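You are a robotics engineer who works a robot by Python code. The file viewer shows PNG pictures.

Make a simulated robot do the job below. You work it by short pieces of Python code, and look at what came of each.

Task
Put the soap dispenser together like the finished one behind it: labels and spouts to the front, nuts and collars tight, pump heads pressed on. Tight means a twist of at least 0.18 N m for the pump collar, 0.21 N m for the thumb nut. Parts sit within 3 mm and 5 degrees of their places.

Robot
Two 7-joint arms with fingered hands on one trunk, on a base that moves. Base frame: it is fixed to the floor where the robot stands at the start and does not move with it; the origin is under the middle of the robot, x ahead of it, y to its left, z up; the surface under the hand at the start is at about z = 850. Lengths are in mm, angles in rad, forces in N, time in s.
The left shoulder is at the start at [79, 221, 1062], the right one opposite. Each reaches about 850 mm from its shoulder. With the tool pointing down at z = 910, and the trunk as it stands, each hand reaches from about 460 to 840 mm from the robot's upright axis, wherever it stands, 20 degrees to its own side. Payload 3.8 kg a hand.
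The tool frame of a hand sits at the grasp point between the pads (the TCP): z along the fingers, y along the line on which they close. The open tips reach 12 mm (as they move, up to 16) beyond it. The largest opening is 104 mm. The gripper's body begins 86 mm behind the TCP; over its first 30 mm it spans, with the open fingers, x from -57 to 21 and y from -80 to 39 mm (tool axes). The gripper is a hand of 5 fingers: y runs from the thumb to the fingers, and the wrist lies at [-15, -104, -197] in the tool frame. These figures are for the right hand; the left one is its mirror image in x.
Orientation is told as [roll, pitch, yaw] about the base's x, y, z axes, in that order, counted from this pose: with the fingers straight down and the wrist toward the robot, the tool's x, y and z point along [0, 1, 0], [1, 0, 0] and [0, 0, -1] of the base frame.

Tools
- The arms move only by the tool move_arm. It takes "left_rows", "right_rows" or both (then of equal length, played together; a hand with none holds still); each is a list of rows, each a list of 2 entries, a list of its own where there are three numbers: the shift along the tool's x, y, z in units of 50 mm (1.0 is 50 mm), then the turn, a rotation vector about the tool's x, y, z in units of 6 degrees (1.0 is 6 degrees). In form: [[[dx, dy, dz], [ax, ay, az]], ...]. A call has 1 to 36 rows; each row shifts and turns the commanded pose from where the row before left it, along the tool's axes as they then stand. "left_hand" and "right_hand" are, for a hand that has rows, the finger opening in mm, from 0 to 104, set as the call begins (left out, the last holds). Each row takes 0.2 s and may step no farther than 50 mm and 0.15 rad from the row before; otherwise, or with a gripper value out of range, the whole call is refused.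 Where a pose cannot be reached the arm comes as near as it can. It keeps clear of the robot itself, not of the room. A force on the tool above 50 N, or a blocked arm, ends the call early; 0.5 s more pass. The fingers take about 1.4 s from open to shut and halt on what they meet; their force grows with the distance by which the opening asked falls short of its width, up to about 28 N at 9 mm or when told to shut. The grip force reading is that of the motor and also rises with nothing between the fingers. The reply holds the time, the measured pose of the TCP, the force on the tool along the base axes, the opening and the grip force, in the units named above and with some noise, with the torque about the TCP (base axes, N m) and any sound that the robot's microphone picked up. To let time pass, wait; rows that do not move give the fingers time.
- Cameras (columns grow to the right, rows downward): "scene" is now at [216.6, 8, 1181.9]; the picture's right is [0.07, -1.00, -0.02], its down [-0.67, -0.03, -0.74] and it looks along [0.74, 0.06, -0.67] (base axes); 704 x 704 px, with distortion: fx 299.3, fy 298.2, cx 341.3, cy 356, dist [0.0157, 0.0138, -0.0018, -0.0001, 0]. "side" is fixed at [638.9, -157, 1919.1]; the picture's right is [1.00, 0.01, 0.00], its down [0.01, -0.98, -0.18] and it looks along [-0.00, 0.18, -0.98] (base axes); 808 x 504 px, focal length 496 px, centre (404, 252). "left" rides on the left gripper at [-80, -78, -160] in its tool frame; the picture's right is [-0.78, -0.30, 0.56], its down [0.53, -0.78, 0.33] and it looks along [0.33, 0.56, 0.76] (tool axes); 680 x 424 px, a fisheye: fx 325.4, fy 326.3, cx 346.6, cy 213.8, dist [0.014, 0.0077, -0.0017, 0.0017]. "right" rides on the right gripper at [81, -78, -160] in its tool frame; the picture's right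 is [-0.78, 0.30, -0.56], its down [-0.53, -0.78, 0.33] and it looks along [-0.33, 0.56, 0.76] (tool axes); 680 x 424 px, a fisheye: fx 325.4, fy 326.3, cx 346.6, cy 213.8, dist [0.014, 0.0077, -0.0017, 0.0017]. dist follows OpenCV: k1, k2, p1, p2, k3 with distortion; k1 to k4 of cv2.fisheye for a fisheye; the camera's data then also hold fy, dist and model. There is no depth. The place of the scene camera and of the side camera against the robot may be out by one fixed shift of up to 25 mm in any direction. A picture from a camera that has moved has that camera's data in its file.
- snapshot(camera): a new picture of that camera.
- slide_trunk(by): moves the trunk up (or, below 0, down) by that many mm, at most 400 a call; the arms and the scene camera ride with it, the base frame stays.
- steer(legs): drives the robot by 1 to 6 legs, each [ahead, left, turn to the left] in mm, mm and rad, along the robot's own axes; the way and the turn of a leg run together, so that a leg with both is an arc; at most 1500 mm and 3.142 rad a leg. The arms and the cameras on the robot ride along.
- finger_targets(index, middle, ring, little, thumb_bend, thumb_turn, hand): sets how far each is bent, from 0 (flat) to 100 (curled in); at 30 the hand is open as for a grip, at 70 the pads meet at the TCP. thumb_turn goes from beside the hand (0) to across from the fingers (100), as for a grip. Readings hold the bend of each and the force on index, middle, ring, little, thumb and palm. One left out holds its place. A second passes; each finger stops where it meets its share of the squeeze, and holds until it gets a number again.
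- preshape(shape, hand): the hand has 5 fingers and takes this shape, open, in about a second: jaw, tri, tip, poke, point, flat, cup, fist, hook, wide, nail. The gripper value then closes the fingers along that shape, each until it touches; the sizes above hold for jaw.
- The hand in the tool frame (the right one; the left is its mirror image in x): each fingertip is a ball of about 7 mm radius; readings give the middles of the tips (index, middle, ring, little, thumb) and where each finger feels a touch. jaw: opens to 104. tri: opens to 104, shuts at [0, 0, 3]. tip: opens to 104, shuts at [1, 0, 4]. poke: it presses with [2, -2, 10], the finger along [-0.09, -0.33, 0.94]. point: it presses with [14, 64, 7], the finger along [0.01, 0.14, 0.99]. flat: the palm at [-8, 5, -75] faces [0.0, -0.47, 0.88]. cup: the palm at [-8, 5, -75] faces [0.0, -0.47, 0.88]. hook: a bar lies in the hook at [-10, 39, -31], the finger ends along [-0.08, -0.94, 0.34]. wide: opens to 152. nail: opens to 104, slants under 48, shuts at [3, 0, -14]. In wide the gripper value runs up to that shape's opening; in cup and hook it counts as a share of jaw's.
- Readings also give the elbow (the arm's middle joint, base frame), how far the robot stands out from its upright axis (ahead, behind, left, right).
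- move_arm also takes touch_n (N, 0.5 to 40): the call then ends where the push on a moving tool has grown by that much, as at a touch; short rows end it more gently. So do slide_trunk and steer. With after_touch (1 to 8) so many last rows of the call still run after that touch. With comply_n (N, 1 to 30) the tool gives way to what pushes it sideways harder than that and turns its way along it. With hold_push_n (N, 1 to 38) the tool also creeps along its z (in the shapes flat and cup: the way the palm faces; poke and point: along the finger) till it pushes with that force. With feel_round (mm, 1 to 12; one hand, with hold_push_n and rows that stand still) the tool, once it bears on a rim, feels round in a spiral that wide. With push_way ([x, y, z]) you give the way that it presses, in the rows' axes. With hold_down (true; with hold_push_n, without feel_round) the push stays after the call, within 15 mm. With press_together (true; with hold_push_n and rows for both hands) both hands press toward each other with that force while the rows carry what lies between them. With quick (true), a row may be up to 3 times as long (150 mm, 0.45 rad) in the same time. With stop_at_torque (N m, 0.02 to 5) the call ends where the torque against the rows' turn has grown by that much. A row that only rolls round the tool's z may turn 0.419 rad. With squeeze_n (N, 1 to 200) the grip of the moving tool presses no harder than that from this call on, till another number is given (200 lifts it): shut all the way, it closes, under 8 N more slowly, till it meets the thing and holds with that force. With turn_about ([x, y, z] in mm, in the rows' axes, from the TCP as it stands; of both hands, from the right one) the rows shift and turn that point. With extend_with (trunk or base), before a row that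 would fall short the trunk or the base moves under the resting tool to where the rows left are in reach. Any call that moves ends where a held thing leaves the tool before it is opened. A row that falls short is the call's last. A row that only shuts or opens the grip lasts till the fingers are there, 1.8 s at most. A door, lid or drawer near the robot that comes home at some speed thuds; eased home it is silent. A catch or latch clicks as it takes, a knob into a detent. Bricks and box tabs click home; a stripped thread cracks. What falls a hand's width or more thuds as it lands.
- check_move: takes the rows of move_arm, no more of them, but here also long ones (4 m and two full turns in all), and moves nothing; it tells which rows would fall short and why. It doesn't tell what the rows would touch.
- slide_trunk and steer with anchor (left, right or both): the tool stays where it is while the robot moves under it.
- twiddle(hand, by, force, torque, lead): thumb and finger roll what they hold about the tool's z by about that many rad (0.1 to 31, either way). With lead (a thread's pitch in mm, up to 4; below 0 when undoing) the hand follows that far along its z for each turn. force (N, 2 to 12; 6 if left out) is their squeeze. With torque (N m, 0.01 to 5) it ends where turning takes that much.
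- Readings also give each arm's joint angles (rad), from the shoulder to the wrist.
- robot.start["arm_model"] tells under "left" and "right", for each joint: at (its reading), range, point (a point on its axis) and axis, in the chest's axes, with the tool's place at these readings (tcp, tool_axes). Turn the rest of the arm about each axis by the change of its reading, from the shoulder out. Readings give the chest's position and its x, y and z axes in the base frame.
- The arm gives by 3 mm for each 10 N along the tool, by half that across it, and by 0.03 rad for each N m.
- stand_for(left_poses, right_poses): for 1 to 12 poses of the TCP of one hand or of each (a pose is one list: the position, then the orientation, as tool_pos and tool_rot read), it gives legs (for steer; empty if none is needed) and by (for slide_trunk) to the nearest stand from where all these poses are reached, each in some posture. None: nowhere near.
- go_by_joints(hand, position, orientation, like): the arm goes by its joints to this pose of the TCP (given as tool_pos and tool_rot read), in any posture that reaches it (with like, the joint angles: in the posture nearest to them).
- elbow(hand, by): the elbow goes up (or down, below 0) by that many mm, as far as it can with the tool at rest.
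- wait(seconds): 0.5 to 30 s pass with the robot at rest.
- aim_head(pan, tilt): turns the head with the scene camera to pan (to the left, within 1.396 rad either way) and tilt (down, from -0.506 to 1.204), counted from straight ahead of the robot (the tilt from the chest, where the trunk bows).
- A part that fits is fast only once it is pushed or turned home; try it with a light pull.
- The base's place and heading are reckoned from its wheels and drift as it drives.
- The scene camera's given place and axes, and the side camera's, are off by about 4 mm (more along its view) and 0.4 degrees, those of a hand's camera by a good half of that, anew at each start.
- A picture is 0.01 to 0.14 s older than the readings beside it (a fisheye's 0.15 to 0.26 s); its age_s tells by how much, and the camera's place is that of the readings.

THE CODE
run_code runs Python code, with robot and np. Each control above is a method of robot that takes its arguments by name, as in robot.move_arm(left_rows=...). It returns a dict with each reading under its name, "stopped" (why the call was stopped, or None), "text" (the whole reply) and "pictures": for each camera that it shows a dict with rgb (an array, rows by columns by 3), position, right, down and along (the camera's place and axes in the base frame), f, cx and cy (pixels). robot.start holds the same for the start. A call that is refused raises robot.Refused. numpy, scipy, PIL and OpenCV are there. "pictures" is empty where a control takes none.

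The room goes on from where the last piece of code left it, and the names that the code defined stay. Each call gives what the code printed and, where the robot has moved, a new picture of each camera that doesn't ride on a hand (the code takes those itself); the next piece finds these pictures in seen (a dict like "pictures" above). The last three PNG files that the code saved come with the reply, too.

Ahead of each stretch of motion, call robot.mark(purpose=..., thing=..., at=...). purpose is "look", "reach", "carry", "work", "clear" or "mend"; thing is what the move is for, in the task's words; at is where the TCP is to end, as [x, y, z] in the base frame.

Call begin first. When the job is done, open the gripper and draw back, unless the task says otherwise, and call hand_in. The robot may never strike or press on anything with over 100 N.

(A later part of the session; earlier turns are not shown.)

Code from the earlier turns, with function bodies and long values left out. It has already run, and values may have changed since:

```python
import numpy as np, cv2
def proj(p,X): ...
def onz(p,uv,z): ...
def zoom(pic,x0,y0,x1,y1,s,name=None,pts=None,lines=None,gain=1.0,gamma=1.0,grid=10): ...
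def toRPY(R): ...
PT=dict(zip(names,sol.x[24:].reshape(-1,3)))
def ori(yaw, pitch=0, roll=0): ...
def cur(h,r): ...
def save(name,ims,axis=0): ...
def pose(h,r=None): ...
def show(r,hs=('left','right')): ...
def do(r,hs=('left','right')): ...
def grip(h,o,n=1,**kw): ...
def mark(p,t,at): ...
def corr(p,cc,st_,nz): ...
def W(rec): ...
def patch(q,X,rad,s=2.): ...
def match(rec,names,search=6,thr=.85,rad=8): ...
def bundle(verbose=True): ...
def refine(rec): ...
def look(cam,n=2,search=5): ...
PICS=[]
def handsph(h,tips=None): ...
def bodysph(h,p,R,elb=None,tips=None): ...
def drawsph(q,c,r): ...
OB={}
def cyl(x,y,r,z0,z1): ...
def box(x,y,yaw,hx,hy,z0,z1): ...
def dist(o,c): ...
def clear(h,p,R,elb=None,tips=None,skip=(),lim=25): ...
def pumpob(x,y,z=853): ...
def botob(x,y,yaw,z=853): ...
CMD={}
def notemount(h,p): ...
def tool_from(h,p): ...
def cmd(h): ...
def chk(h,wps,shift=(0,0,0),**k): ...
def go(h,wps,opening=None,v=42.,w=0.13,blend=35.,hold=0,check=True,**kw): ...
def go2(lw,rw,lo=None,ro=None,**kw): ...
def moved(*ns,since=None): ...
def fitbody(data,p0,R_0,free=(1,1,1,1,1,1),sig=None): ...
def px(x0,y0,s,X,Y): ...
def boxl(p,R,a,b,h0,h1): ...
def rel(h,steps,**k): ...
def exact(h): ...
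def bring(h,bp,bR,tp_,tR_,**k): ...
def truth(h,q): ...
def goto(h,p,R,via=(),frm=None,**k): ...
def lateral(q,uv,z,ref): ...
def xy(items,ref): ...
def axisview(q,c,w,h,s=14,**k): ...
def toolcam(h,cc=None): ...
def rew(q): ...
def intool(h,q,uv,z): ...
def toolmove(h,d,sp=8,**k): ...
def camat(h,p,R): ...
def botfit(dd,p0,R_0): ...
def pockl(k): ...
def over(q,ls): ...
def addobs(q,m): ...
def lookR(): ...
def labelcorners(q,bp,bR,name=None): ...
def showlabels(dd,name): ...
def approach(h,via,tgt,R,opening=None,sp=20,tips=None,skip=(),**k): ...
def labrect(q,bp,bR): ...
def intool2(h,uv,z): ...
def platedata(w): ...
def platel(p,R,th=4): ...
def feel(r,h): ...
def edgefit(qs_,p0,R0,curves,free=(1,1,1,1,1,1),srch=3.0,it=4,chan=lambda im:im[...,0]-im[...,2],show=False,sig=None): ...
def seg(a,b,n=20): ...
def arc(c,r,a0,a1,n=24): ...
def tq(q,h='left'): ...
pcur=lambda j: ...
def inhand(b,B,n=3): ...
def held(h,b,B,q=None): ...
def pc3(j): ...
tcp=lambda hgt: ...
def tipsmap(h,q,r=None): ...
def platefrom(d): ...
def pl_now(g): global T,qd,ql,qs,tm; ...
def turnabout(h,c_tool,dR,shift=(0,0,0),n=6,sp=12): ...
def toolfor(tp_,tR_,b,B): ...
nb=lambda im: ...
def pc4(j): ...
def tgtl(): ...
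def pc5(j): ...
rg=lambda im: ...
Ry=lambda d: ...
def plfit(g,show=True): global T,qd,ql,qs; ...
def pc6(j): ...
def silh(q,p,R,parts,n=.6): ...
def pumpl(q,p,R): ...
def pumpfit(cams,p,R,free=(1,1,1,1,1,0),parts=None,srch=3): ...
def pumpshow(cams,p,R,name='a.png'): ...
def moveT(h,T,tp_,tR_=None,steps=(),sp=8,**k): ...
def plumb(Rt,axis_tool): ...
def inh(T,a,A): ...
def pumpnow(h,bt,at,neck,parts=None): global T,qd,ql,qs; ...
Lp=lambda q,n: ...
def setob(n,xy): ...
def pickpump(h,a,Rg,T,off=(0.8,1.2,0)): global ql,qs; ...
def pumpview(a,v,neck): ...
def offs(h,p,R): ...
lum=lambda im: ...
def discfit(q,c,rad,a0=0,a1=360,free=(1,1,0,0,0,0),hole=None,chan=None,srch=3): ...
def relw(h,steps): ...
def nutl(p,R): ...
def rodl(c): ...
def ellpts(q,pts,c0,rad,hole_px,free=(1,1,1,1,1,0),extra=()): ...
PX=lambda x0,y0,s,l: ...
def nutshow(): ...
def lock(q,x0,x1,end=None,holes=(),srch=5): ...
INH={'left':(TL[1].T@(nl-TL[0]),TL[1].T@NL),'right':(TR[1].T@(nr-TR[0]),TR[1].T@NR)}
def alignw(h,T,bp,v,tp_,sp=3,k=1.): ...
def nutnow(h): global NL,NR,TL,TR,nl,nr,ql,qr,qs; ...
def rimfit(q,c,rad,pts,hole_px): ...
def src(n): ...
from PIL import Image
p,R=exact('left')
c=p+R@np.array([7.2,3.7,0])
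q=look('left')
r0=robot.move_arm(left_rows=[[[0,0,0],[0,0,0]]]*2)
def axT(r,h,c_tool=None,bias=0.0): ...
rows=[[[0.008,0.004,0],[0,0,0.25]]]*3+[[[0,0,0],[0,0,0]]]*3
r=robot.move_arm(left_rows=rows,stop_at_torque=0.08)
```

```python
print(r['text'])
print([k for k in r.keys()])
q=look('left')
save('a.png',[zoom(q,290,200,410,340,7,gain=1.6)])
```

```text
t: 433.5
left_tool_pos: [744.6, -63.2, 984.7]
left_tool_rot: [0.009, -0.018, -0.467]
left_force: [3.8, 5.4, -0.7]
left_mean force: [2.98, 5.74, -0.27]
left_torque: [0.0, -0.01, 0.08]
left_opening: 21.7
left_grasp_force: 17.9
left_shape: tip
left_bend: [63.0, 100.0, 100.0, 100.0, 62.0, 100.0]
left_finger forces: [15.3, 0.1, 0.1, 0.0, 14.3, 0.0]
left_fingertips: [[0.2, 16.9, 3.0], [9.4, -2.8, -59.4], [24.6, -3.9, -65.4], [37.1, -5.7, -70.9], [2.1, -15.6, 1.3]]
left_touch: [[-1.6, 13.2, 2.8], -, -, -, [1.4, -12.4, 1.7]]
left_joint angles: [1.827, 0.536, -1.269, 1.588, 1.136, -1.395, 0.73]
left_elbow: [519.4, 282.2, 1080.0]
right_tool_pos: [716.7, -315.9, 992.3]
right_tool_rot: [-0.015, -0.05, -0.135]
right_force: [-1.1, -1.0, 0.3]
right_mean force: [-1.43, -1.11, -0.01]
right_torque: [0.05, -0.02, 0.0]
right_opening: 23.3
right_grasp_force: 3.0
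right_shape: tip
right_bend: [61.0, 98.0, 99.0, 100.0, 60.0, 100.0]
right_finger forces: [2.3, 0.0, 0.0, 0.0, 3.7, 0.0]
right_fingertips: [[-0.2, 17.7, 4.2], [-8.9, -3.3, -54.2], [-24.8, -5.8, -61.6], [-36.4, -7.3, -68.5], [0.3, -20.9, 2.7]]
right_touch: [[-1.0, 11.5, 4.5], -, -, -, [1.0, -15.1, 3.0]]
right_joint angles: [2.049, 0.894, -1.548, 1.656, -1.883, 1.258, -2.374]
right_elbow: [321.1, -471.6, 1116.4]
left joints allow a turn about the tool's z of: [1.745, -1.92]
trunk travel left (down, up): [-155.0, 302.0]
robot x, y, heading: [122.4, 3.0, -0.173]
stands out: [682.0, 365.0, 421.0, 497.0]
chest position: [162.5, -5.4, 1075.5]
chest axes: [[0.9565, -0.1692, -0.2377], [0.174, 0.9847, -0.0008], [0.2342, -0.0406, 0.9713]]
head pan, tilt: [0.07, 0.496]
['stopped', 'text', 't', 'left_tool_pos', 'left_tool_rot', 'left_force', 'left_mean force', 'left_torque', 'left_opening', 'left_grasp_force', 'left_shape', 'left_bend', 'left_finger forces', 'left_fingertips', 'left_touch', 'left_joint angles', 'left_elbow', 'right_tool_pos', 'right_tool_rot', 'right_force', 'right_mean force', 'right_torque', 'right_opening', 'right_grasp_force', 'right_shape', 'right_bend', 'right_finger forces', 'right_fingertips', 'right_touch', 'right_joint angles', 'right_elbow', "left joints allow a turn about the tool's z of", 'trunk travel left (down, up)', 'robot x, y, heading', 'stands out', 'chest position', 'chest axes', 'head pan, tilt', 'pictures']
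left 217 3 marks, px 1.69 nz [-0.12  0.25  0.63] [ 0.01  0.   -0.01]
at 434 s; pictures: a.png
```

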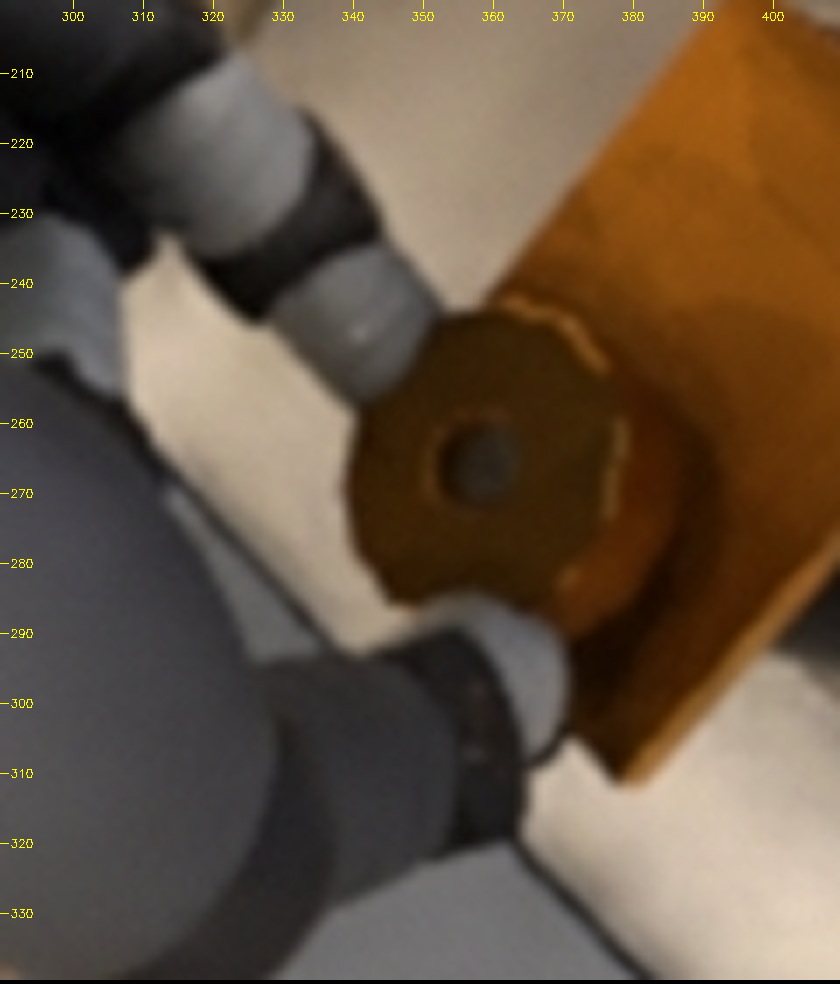

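```python
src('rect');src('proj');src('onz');print(type(PICS),len(PICS));print(PICS[215].keys())
import cv2
def topview(q,c,z,half=22,s=20):
    u=np.arange(-half,half,1/s);X,Y=np.meshgrid(u,u)
    P=np.stack([c[0]-Y,c[1]-X,np.full_like(X,z)],-1).reshape(-1,3)
    uv=np.array(proj(q,P)).reshape(X.shape+(2,)).astype(np.float32)
    return cv2.remap(q['rgb'],uv[...,0],uv[...,1],cv2.INTER_CUBIC)
```

```text
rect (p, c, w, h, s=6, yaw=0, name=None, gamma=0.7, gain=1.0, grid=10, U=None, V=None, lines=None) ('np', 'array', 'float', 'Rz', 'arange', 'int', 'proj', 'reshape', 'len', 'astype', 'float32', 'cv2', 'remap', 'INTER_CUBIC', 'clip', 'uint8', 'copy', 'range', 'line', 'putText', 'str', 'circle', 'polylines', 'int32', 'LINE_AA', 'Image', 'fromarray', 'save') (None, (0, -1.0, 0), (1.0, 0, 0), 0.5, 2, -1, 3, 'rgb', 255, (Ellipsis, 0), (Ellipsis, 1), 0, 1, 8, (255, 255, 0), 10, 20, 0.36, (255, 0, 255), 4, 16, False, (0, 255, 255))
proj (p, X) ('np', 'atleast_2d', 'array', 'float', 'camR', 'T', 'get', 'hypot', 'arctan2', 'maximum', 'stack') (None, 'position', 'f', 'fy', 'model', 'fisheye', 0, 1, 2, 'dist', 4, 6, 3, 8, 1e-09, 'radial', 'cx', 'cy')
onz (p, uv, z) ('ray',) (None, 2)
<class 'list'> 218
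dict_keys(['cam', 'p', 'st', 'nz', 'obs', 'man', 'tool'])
at 434 s; pictures: none, as the robot has not moved
```

```python
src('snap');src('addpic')
print([ (k,type(v)) for k,v in PICS[215]['p'].items()])
from scipy import ndimage as ndi
def nutphase(p,uv0,z=986.5):
    c=np.array(onz(p,uv0,z)).ravel()
    im=topview(p,c,z)
    return c,im
ims=[];cs=[]
for i,uv in [(213,(341.5,271)),(215,(351,269.5)),(216,(351,269.5)),(217,(358,265.5))]:
    p=PICS[i]['p'];c,im=nutphase(p,uv);cs.append(c);ims.append(np.clip(255*(im/255.*2.2)**0.8,0,255).astype(np.uint8))
print(cs)
Image.fromarray(np.vstack([np.hstack(ims[:2]),np.hstack(ims[2:])])).save('a.png')
```

```text
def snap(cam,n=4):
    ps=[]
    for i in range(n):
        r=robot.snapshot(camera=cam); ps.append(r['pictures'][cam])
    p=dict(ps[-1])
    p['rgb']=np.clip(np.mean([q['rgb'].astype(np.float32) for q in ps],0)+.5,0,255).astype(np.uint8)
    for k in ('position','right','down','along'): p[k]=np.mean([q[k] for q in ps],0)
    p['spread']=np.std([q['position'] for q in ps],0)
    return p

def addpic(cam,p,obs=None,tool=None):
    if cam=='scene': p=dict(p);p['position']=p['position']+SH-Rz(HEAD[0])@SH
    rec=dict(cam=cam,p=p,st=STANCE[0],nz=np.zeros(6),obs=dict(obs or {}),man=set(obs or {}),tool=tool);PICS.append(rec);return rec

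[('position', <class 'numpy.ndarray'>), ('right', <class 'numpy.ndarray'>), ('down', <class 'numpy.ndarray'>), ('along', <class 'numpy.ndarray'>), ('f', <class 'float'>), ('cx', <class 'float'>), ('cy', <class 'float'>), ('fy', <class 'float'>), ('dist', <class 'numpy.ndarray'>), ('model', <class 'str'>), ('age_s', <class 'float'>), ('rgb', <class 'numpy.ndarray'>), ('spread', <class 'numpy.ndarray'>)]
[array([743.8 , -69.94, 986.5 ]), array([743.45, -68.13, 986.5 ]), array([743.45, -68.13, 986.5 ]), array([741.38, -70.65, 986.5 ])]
at 434 s; pictures: a.png
```

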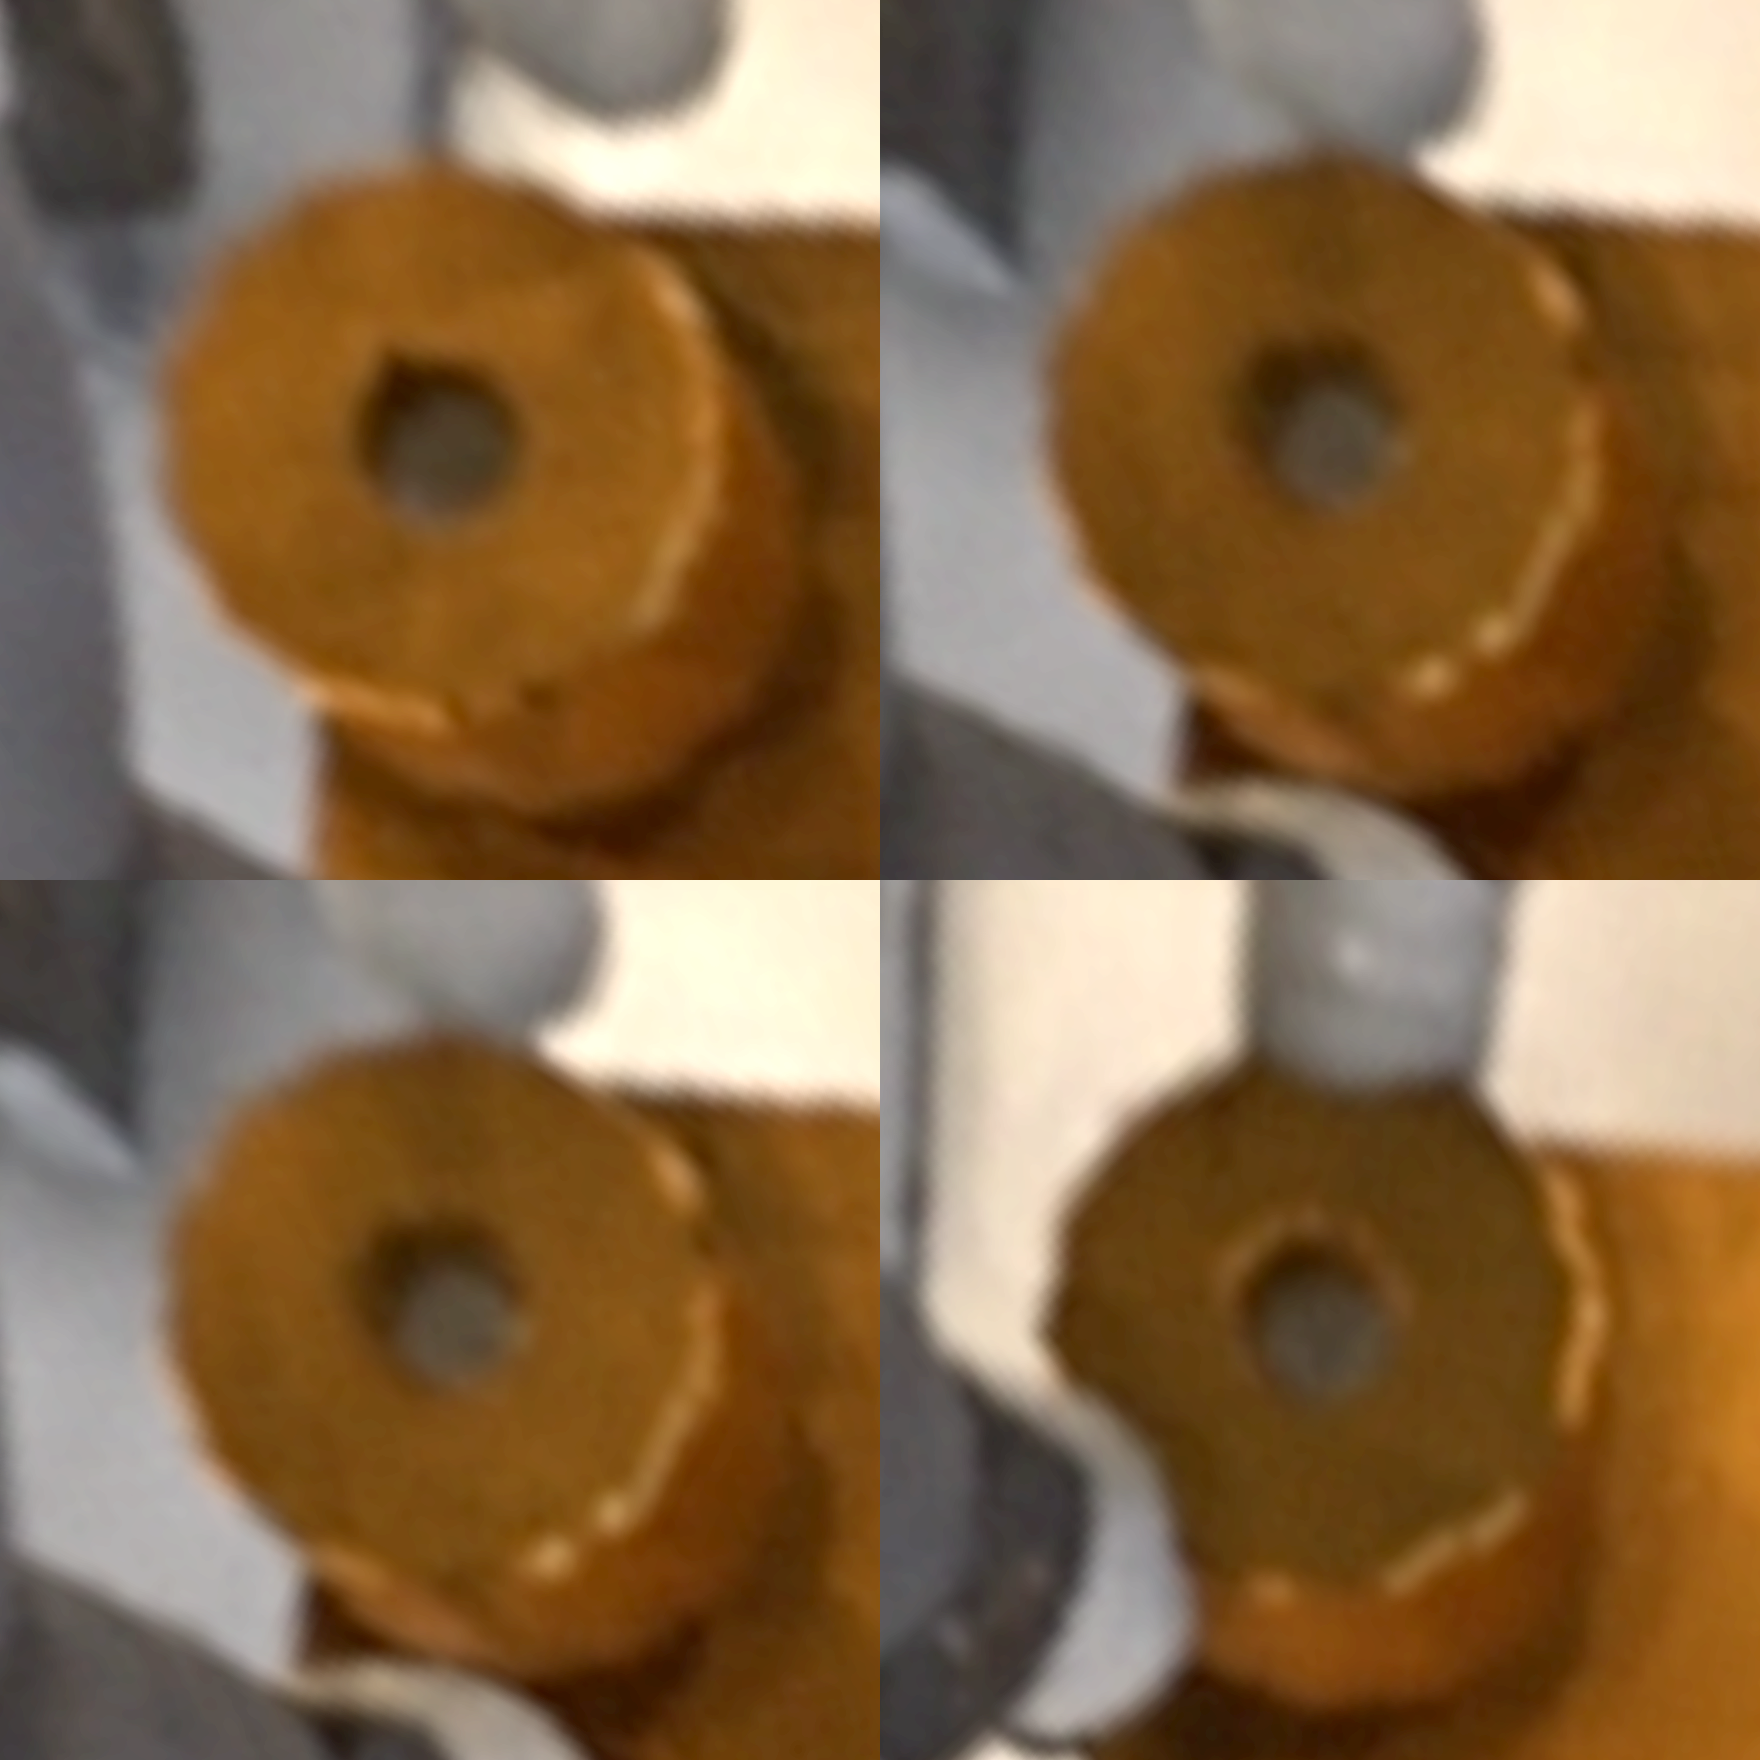

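```python
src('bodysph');print(OB.keys());print({k:v for k,v in PT.items() if 'col' in k or 'head' in k})
COL={1:np.array([535.5,168,877.7]),2:np.array([618.2,326.4,877.3]),3:np.array([846.3,55.5,878])}
p,R=exact('left');CMD['left']=None
wps=[(p+[-1,-1.5,3],R,1.6),(p+[-4,0,40],R,25),(np.array([690,70,1010.]),ori(-15)),(np.array([622,300,935.]),ori(0)),(np.array([618,326,905.]),ori(0),22)]
print(chk('left',wps))
```

```text
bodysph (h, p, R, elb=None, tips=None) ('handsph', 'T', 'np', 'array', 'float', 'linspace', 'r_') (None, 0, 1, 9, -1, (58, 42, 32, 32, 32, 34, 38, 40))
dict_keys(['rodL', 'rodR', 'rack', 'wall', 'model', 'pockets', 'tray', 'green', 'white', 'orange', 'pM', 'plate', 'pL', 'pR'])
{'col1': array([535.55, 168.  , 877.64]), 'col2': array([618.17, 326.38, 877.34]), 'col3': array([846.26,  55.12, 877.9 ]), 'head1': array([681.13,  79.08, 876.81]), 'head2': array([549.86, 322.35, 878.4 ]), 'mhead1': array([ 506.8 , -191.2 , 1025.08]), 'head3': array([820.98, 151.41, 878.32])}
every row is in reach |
at 434 s; pictures: scene, side
```

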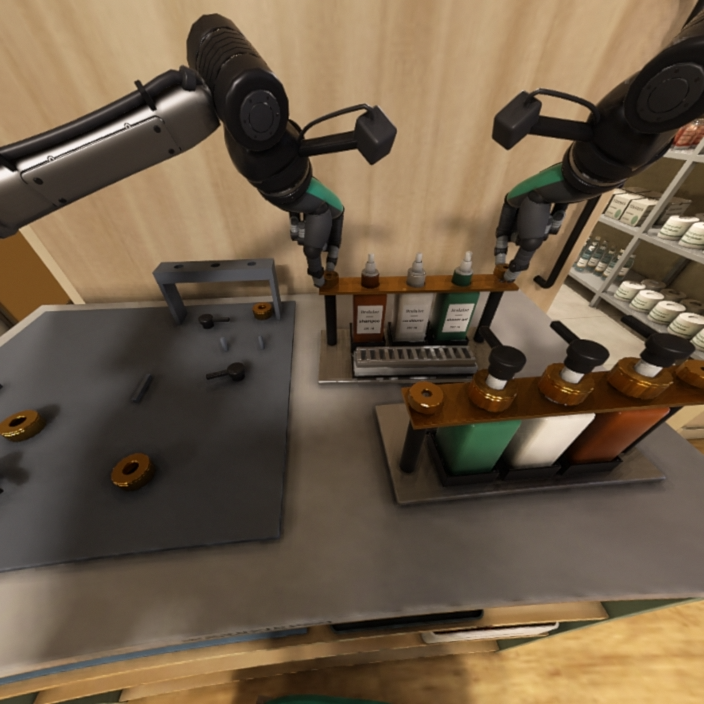

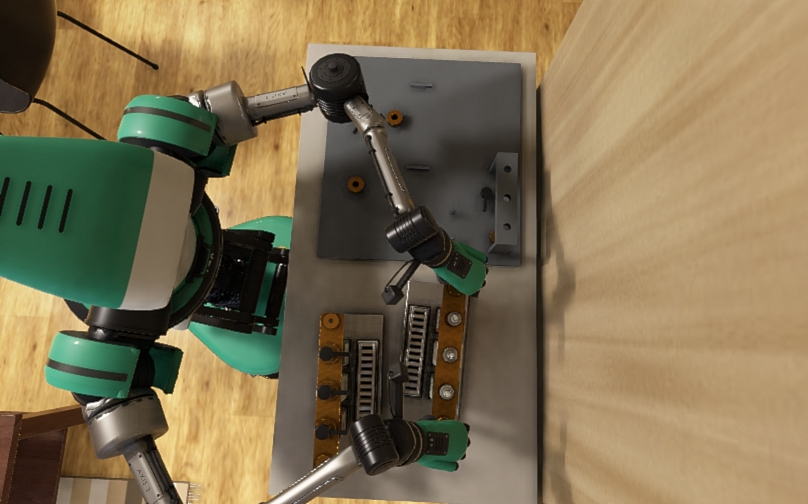

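```python
mark('clear','thumb nut',[740,-63,1025])
r=go('left',wps[:2],opening=54)
mark('reach','pump collar',[618,326,872])
r=goto('left',[618,326,903],ori(0),via=[((690,70,1012),ori(-15)),((622,300,935),ori(0))],sp=22)
ql=look('left');qs=look('scene')
Image.fromarray(ql['rgb']).resize((1360,848),Image.LANCZOS).save('h.png')
save('a.png',[zoom(qs,140,240,310,370,8,gain=1.5)])
```

```text
t 437.1 stopped: None
left [739.1, -66.6, 1027.2] [  0.6  -0.8 -27.5] F [-0.4, -0.2, 0.5] T [0.02, 0.02, 0.0] open 54.0 grip 0.0 [0.0, 0.0, 0.0, 0.0, 0.0, 0.0]
left joints allow a turn about the tool's z of: [1.571, -1.745]
exact [ 738.91  -66.72 1027.5 ] [  0.61  -0.79 -27.52] elbow [525.0, 271.0, 1096.4]
t 440.9 stopped: None
left [621.1, 325.1, 900.2] [-0.5  0.1  0.1] F [0.2, 0.7, 0.6] T [-0.02, 0.0, -0.05] open 54.0 grip 0.0 [0.1, 0.0, 0.0, 0.1, 0.0, 0.0]
left joints allow a turn about the tool's z of: [3.491, -1.222]
exact [621.49 325.49 900.18] [-0.43  0.13  0.12] elbow [225.2, 497.7, 1085.2]
left 218 1 marks, px -1.00 nz [0. 0. 0.] [0. 0. 0.]
scene 219 12 marks, px 0.42 nz [-0.13 -0.32 -0.06] [-0.01  0.01  0.02]
at 441 s; pictures: scene, side, h.png, a.png
```

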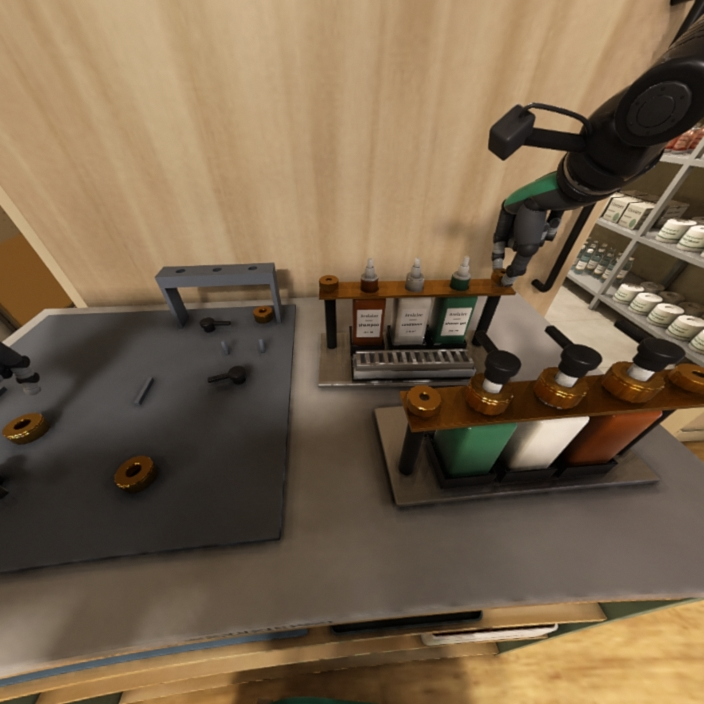

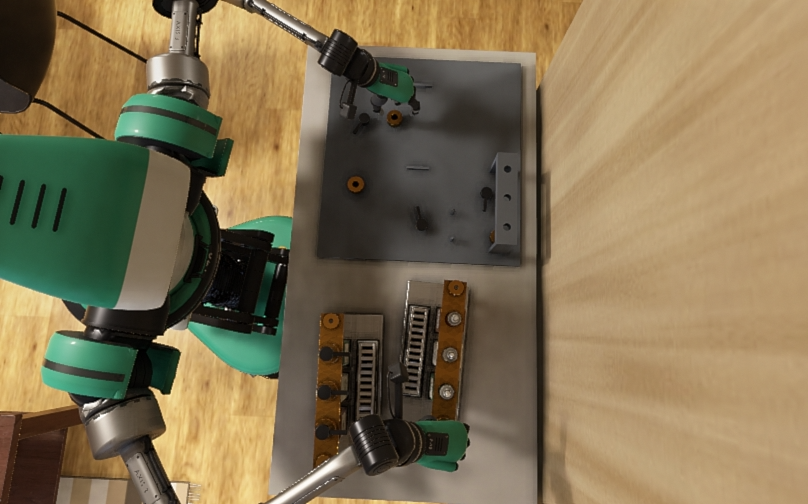

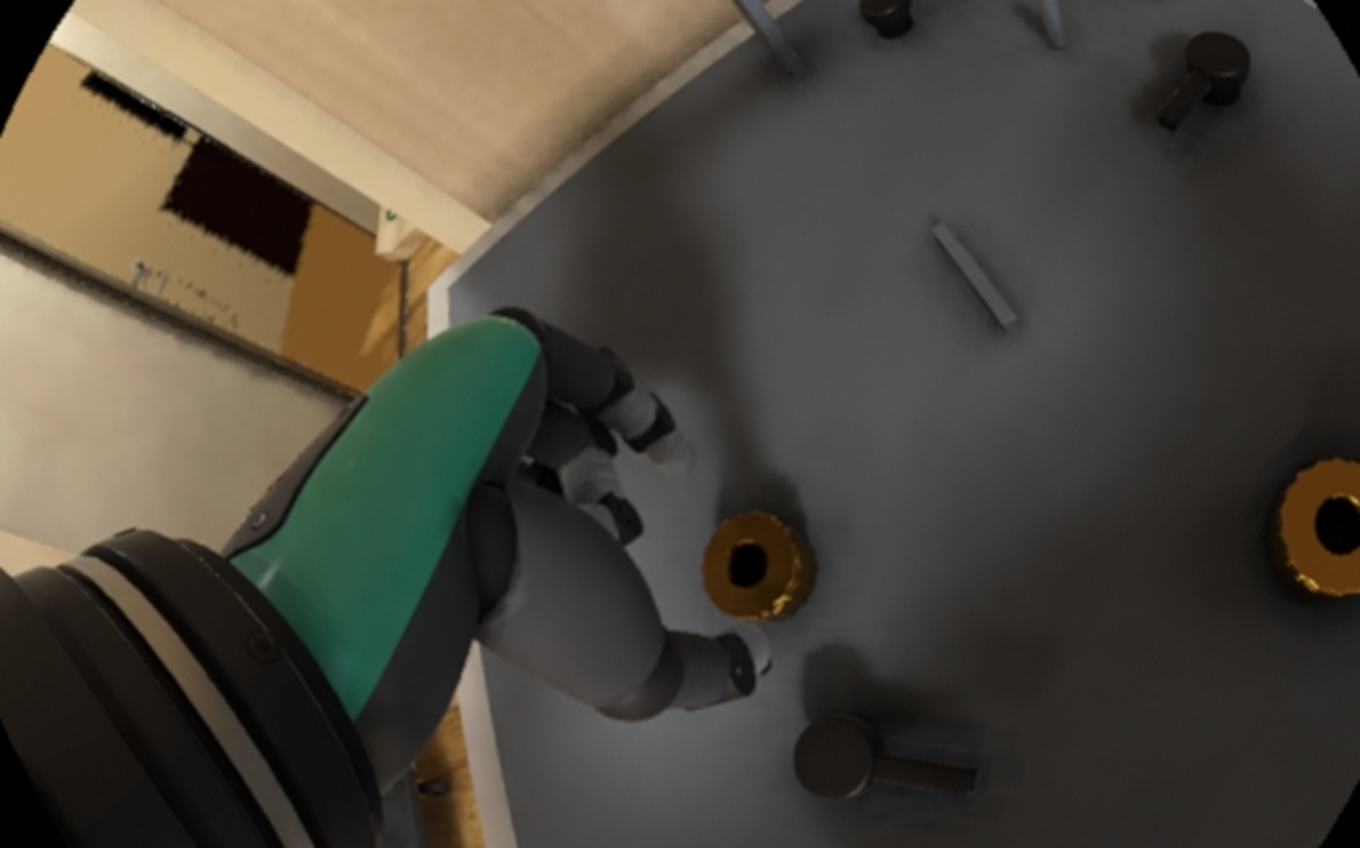

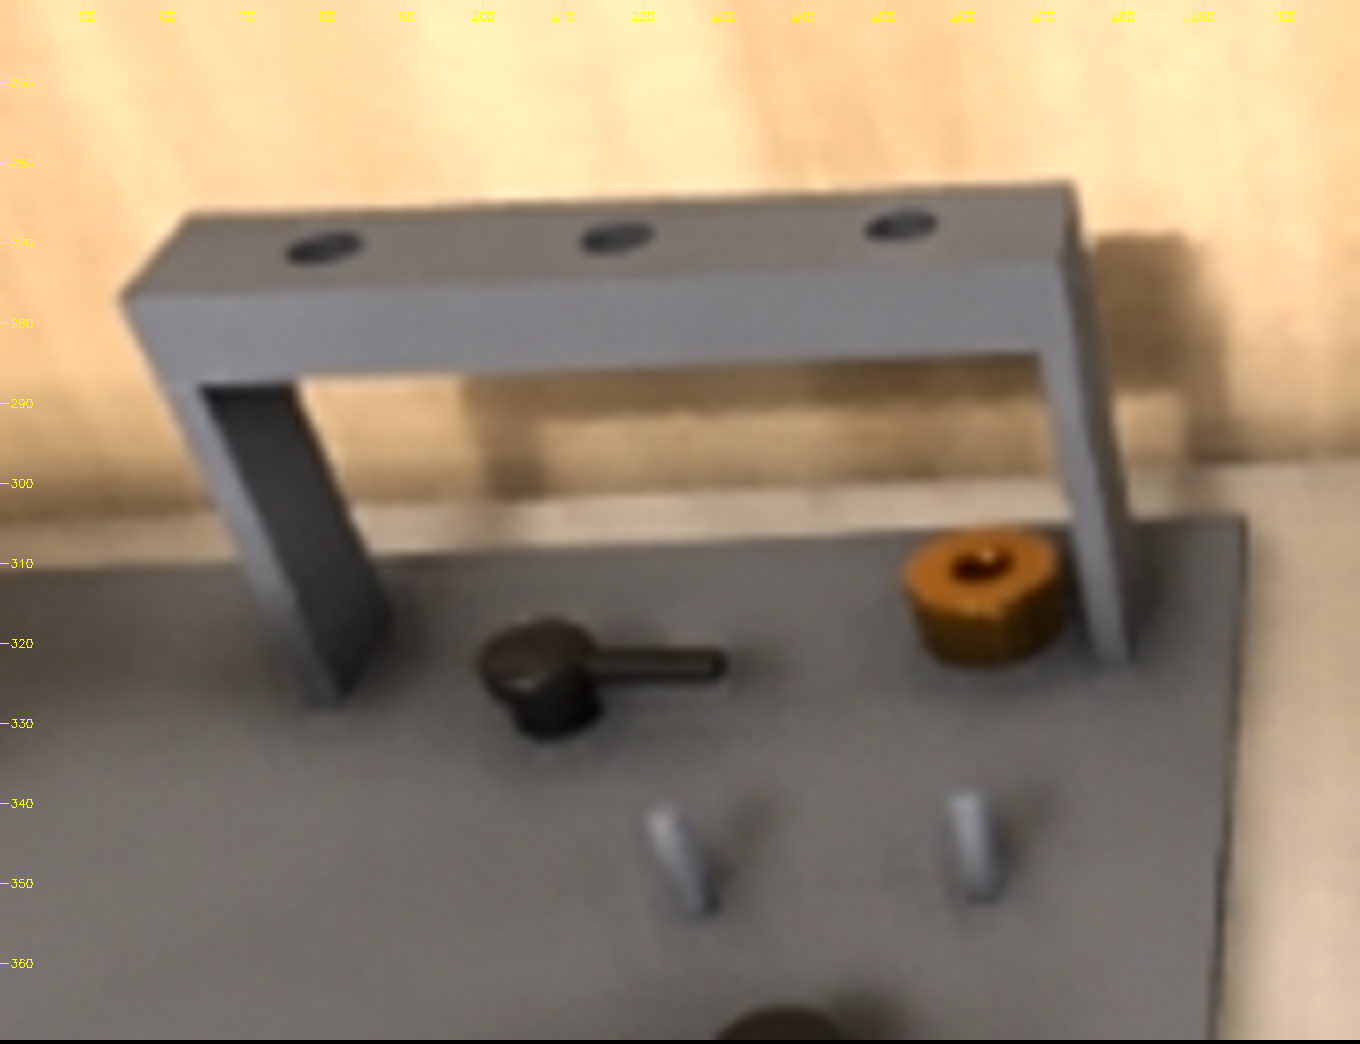

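```python
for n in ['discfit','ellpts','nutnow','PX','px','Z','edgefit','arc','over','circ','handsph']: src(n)
print(INH)
qr=look('right');q2,sh=lock(qr,-115,-85,None,(-66.2,));print(sh)
T=truth('right',qr);print(T[0]+sh,np.degrees(toRPY(T[1])))
def ring(c,rad,n=48,R=np.eye(3)):
    a=np.linspace(0,2*np.pi,n+1);return np.array(c,float)+np.stack([rad*np.cos(a),rad*np.sin(a),0*a],1)@R.T
def ov(q,curves,box,s=8,gain=1.6):
    x0,y0,x1,y1=box
    im=cv2.resize(q['rgb'][y0:y1,x0:x1],None,fx=s,fy=s,interpolation=cv2.INTER_CUBIC)
    im=np.clip(255*(im/255.*gain)**0.85,0,255).astype(np.uint8)
    for c in curves:
        uv=(proj(q,c)-[x0,y0]+0.5)*s-0.5
        cv2.polylines(im,[np.round(uv*16).astype(np.int32)],False,(0,255,255),1,cv2.LINE_AA,4)
    return im
Image.fromarray(np.hstack([ov(q2,[ring((716.8,-316.3,z),14),ring((716.8,-316.3,z),4.2)],(290,225,390,325)) for z in (989.5,991)])).save('a.png')
```

```text
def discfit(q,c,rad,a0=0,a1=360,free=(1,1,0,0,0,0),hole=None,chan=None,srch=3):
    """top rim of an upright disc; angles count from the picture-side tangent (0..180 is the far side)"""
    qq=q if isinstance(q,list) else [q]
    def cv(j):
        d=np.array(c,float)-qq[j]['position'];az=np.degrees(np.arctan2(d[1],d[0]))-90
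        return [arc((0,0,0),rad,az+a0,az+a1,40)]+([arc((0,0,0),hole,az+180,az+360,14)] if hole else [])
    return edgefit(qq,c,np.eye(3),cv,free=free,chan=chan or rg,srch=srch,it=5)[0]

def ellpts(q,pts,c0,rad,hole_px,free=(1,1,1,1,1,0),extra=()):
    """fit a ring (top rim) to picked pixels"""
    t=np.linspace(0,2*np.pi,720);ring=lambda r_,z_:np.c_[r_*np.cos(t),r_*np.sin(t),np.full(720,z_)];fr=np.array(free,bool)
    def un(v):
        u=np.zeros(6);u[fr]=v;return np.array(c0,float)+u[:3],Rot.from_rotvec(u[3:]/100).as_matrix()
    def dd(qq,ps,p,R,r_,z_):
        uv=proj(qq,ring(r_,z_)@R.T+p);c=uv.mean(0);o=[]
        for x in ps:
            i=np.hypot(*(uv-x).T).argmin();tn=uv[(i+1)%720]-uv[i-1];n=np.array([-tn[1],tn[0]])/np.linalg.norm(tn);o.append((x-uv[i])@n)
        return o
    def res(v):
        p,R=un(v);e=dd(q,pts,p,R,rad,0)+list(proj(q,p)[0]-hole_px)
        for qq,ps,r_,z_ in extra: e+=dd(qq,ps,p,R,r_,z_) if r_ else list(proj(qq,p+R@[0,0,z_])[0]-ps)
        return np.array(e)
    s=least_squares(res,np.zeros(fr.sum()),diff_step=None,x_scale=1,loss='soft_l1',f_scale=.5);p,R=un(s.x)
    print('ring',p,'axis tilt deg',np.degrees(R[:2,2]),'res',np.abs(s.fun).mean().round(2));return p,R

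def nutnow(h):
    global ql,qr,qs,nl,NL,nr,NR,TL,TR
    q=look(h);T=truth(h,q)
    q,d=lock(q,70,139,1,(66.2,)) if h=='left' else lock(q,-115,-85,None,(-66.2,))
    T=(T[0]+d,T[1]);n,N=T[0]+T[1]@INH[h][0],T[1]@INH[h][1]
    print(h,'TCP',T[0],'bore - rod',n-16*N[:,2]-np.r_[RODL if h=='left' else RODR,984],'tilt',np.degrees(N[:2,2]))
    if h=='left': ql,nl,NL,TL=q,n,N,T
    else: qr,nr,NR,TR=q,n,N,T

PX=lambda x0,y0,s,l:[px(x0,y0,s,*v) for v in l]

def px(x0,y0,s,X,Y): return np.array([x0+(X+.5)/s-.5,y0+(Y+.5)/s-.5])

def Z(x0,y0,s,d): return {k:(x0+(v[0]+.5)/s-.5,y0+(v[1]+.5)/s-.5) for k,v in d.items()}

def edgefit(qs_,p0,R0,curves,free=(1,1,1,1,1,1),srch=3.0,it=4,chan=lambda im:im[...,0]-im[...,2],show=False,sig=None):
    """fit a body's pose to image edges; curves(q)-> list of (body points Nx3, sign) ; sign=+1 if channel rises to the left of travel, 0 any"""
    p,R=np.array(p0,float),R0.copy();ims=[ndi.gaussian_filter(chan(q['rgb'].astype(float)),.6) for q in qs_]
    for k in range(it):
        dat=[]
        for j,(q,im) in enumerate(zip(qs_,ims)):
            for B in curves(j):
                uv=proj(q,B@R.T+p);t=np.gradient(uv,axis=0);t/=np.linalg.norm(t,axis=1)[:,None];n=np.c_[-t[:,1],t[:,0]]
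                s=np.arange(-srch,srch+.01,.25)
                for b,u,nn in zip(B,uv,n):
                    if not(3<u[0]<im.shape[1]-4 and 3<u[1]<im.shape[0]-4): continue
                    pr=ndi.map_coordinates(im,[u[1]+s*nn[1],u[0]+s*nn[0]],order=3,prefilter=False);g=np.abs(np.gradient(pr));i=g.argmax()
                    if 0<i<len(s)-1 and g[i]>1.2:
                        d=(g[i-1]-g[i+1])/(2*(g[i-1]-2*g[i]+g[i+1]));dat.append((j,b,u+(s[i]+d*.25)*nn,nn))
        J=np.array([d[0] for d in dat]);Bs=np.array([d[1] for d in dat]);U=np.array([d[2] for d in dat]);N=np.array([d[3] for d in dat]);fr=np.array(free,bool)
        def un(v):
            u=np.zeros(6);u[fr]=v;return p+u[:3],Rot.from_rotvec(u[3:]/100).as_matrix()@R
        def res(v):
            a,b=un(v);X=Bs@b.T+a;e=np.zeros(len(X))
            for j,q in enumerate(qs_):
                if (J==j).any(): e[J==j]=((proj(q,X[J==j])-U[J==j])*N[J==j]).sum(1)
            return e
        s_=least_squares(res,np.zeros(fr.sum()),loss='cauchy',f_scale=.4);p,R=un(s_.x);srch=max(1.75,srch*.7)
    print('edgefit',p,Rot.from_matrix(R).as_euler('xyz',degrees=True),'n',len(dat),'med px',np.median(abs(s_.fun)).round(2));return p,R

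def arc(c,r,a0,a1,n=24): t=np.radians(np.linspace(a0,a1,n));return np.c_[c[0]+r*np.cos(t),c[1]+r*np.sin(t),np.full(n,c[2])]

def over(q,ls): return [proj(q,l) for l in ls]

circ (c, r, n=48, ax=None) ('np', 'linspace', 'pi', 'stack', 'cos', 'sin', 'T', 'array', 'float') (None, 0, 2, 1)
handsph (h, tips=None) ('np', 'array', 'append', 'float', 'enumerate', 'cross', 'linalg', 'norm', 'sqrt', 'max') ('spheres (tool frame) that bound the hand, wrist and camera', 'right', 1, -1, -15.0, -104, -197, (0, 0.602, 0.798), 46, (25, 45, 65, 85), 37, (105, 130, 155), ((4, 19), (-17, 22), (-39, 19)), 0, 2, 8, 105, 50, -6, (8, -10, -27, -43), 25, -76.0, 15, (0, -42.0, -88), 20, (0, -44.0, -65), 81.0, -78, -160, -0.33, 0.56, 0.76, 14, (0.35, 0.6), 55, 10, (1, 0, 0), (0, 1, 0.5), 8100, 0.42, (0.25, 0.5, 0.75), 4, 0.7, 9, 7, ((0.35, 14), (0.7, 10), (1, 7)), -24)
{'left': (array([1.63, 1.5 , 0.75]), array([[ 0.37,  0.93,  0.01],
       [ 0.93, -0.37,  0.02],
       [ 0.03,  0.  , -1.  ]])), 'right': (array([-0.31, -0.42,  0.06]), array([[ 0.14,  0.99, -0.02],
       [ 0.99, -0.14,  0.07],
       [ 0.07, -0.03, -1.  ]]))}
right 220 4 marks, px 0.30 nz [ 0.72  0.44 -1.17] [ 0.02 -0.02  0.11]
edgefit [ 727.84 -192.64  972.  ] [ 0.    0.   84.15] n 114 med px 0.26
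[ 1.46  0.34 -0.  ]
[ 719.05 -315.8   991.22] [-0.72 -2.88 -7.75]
at 441 s; pictures: a.png
```

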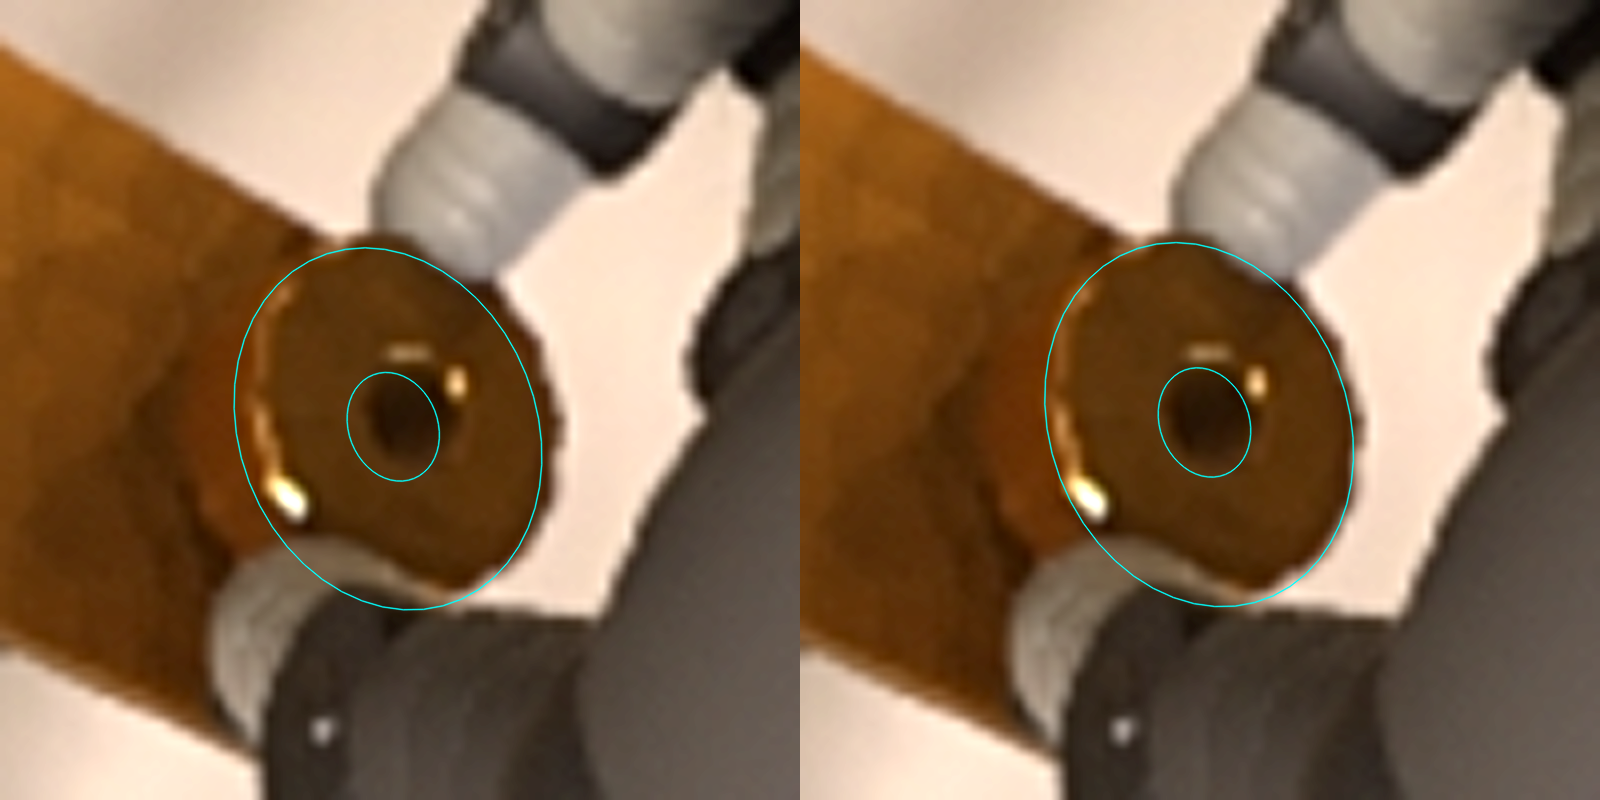

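```python
mark('work','thumb nut',[717,-316,987])
r=robot.twiddle(hand='right',by=26,force=8,torque=0.26,lead=1.25);do(r,('right',));CMD['right']=None
print(r['text'][-260:])
qr=look('right');q2,sh=lock(qr,-115,-85,None,(-66.2,));T=truth('right',qr);print(T[0]+sh,np.degrees(toRPY(T[1])));feel(r,'right')
Image.fromarray(np.hstack([ov(q2,[ring((716.8,-316.3,z),14),ring((716.8,-316.3,z),4.2)],(280,215,390,325),7) for z in (986.5,989)])).save('a.png')
```

```text
t 512.9 stopped: the grip shut on nothing
right [734.9, -321.1, 990.9] [   3.7    0.5 -125.6] F [1.9, -3.7, 2.2] T [0.0, 0.02, 0.01] open 4.2 grip 0.0 [3.4, 0.1, 0.0, 0.1, 0.6, 0.0]
fingers rolled: 20.979 | strokes: 29 | stopped: the grip shut on nothing
 [726.0, 365.0, 572.0, 319.0]
chest position: [161.0, -6.3, 1079.0]
chest axes: [[0.9577, -0.1693, -0.2328], [0.1741, 0.9847, 0.0002], [0.2292, -0.0407, 0.9725]]
head pan, tilt: [0.07, 0.496]
fingers rolled: 20.979
strokes: 29
stopped: the grip shut on nothing
right 221 0 marks, px -1.00 nz [0. 0. 0.] [0. 0. 0.]
edgefit [ 728.09 -192.69  972.  ] [ 0.    0.   84.15] n 67 med px 0.23
[ 735.24 -321.44  991.66] [   3.71    0.49 -125.65]
[0.9, 13.9, 3.7] [-8.6, -2.6, -47.3] [-0.3, -4.4, 3.2] ['right_touch: [[-4.7, 11.7, 6.2], -, -, -, [-4.5, -1.1, 5.7]]']
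at 513 s; pictures: scene, side, a.png
```

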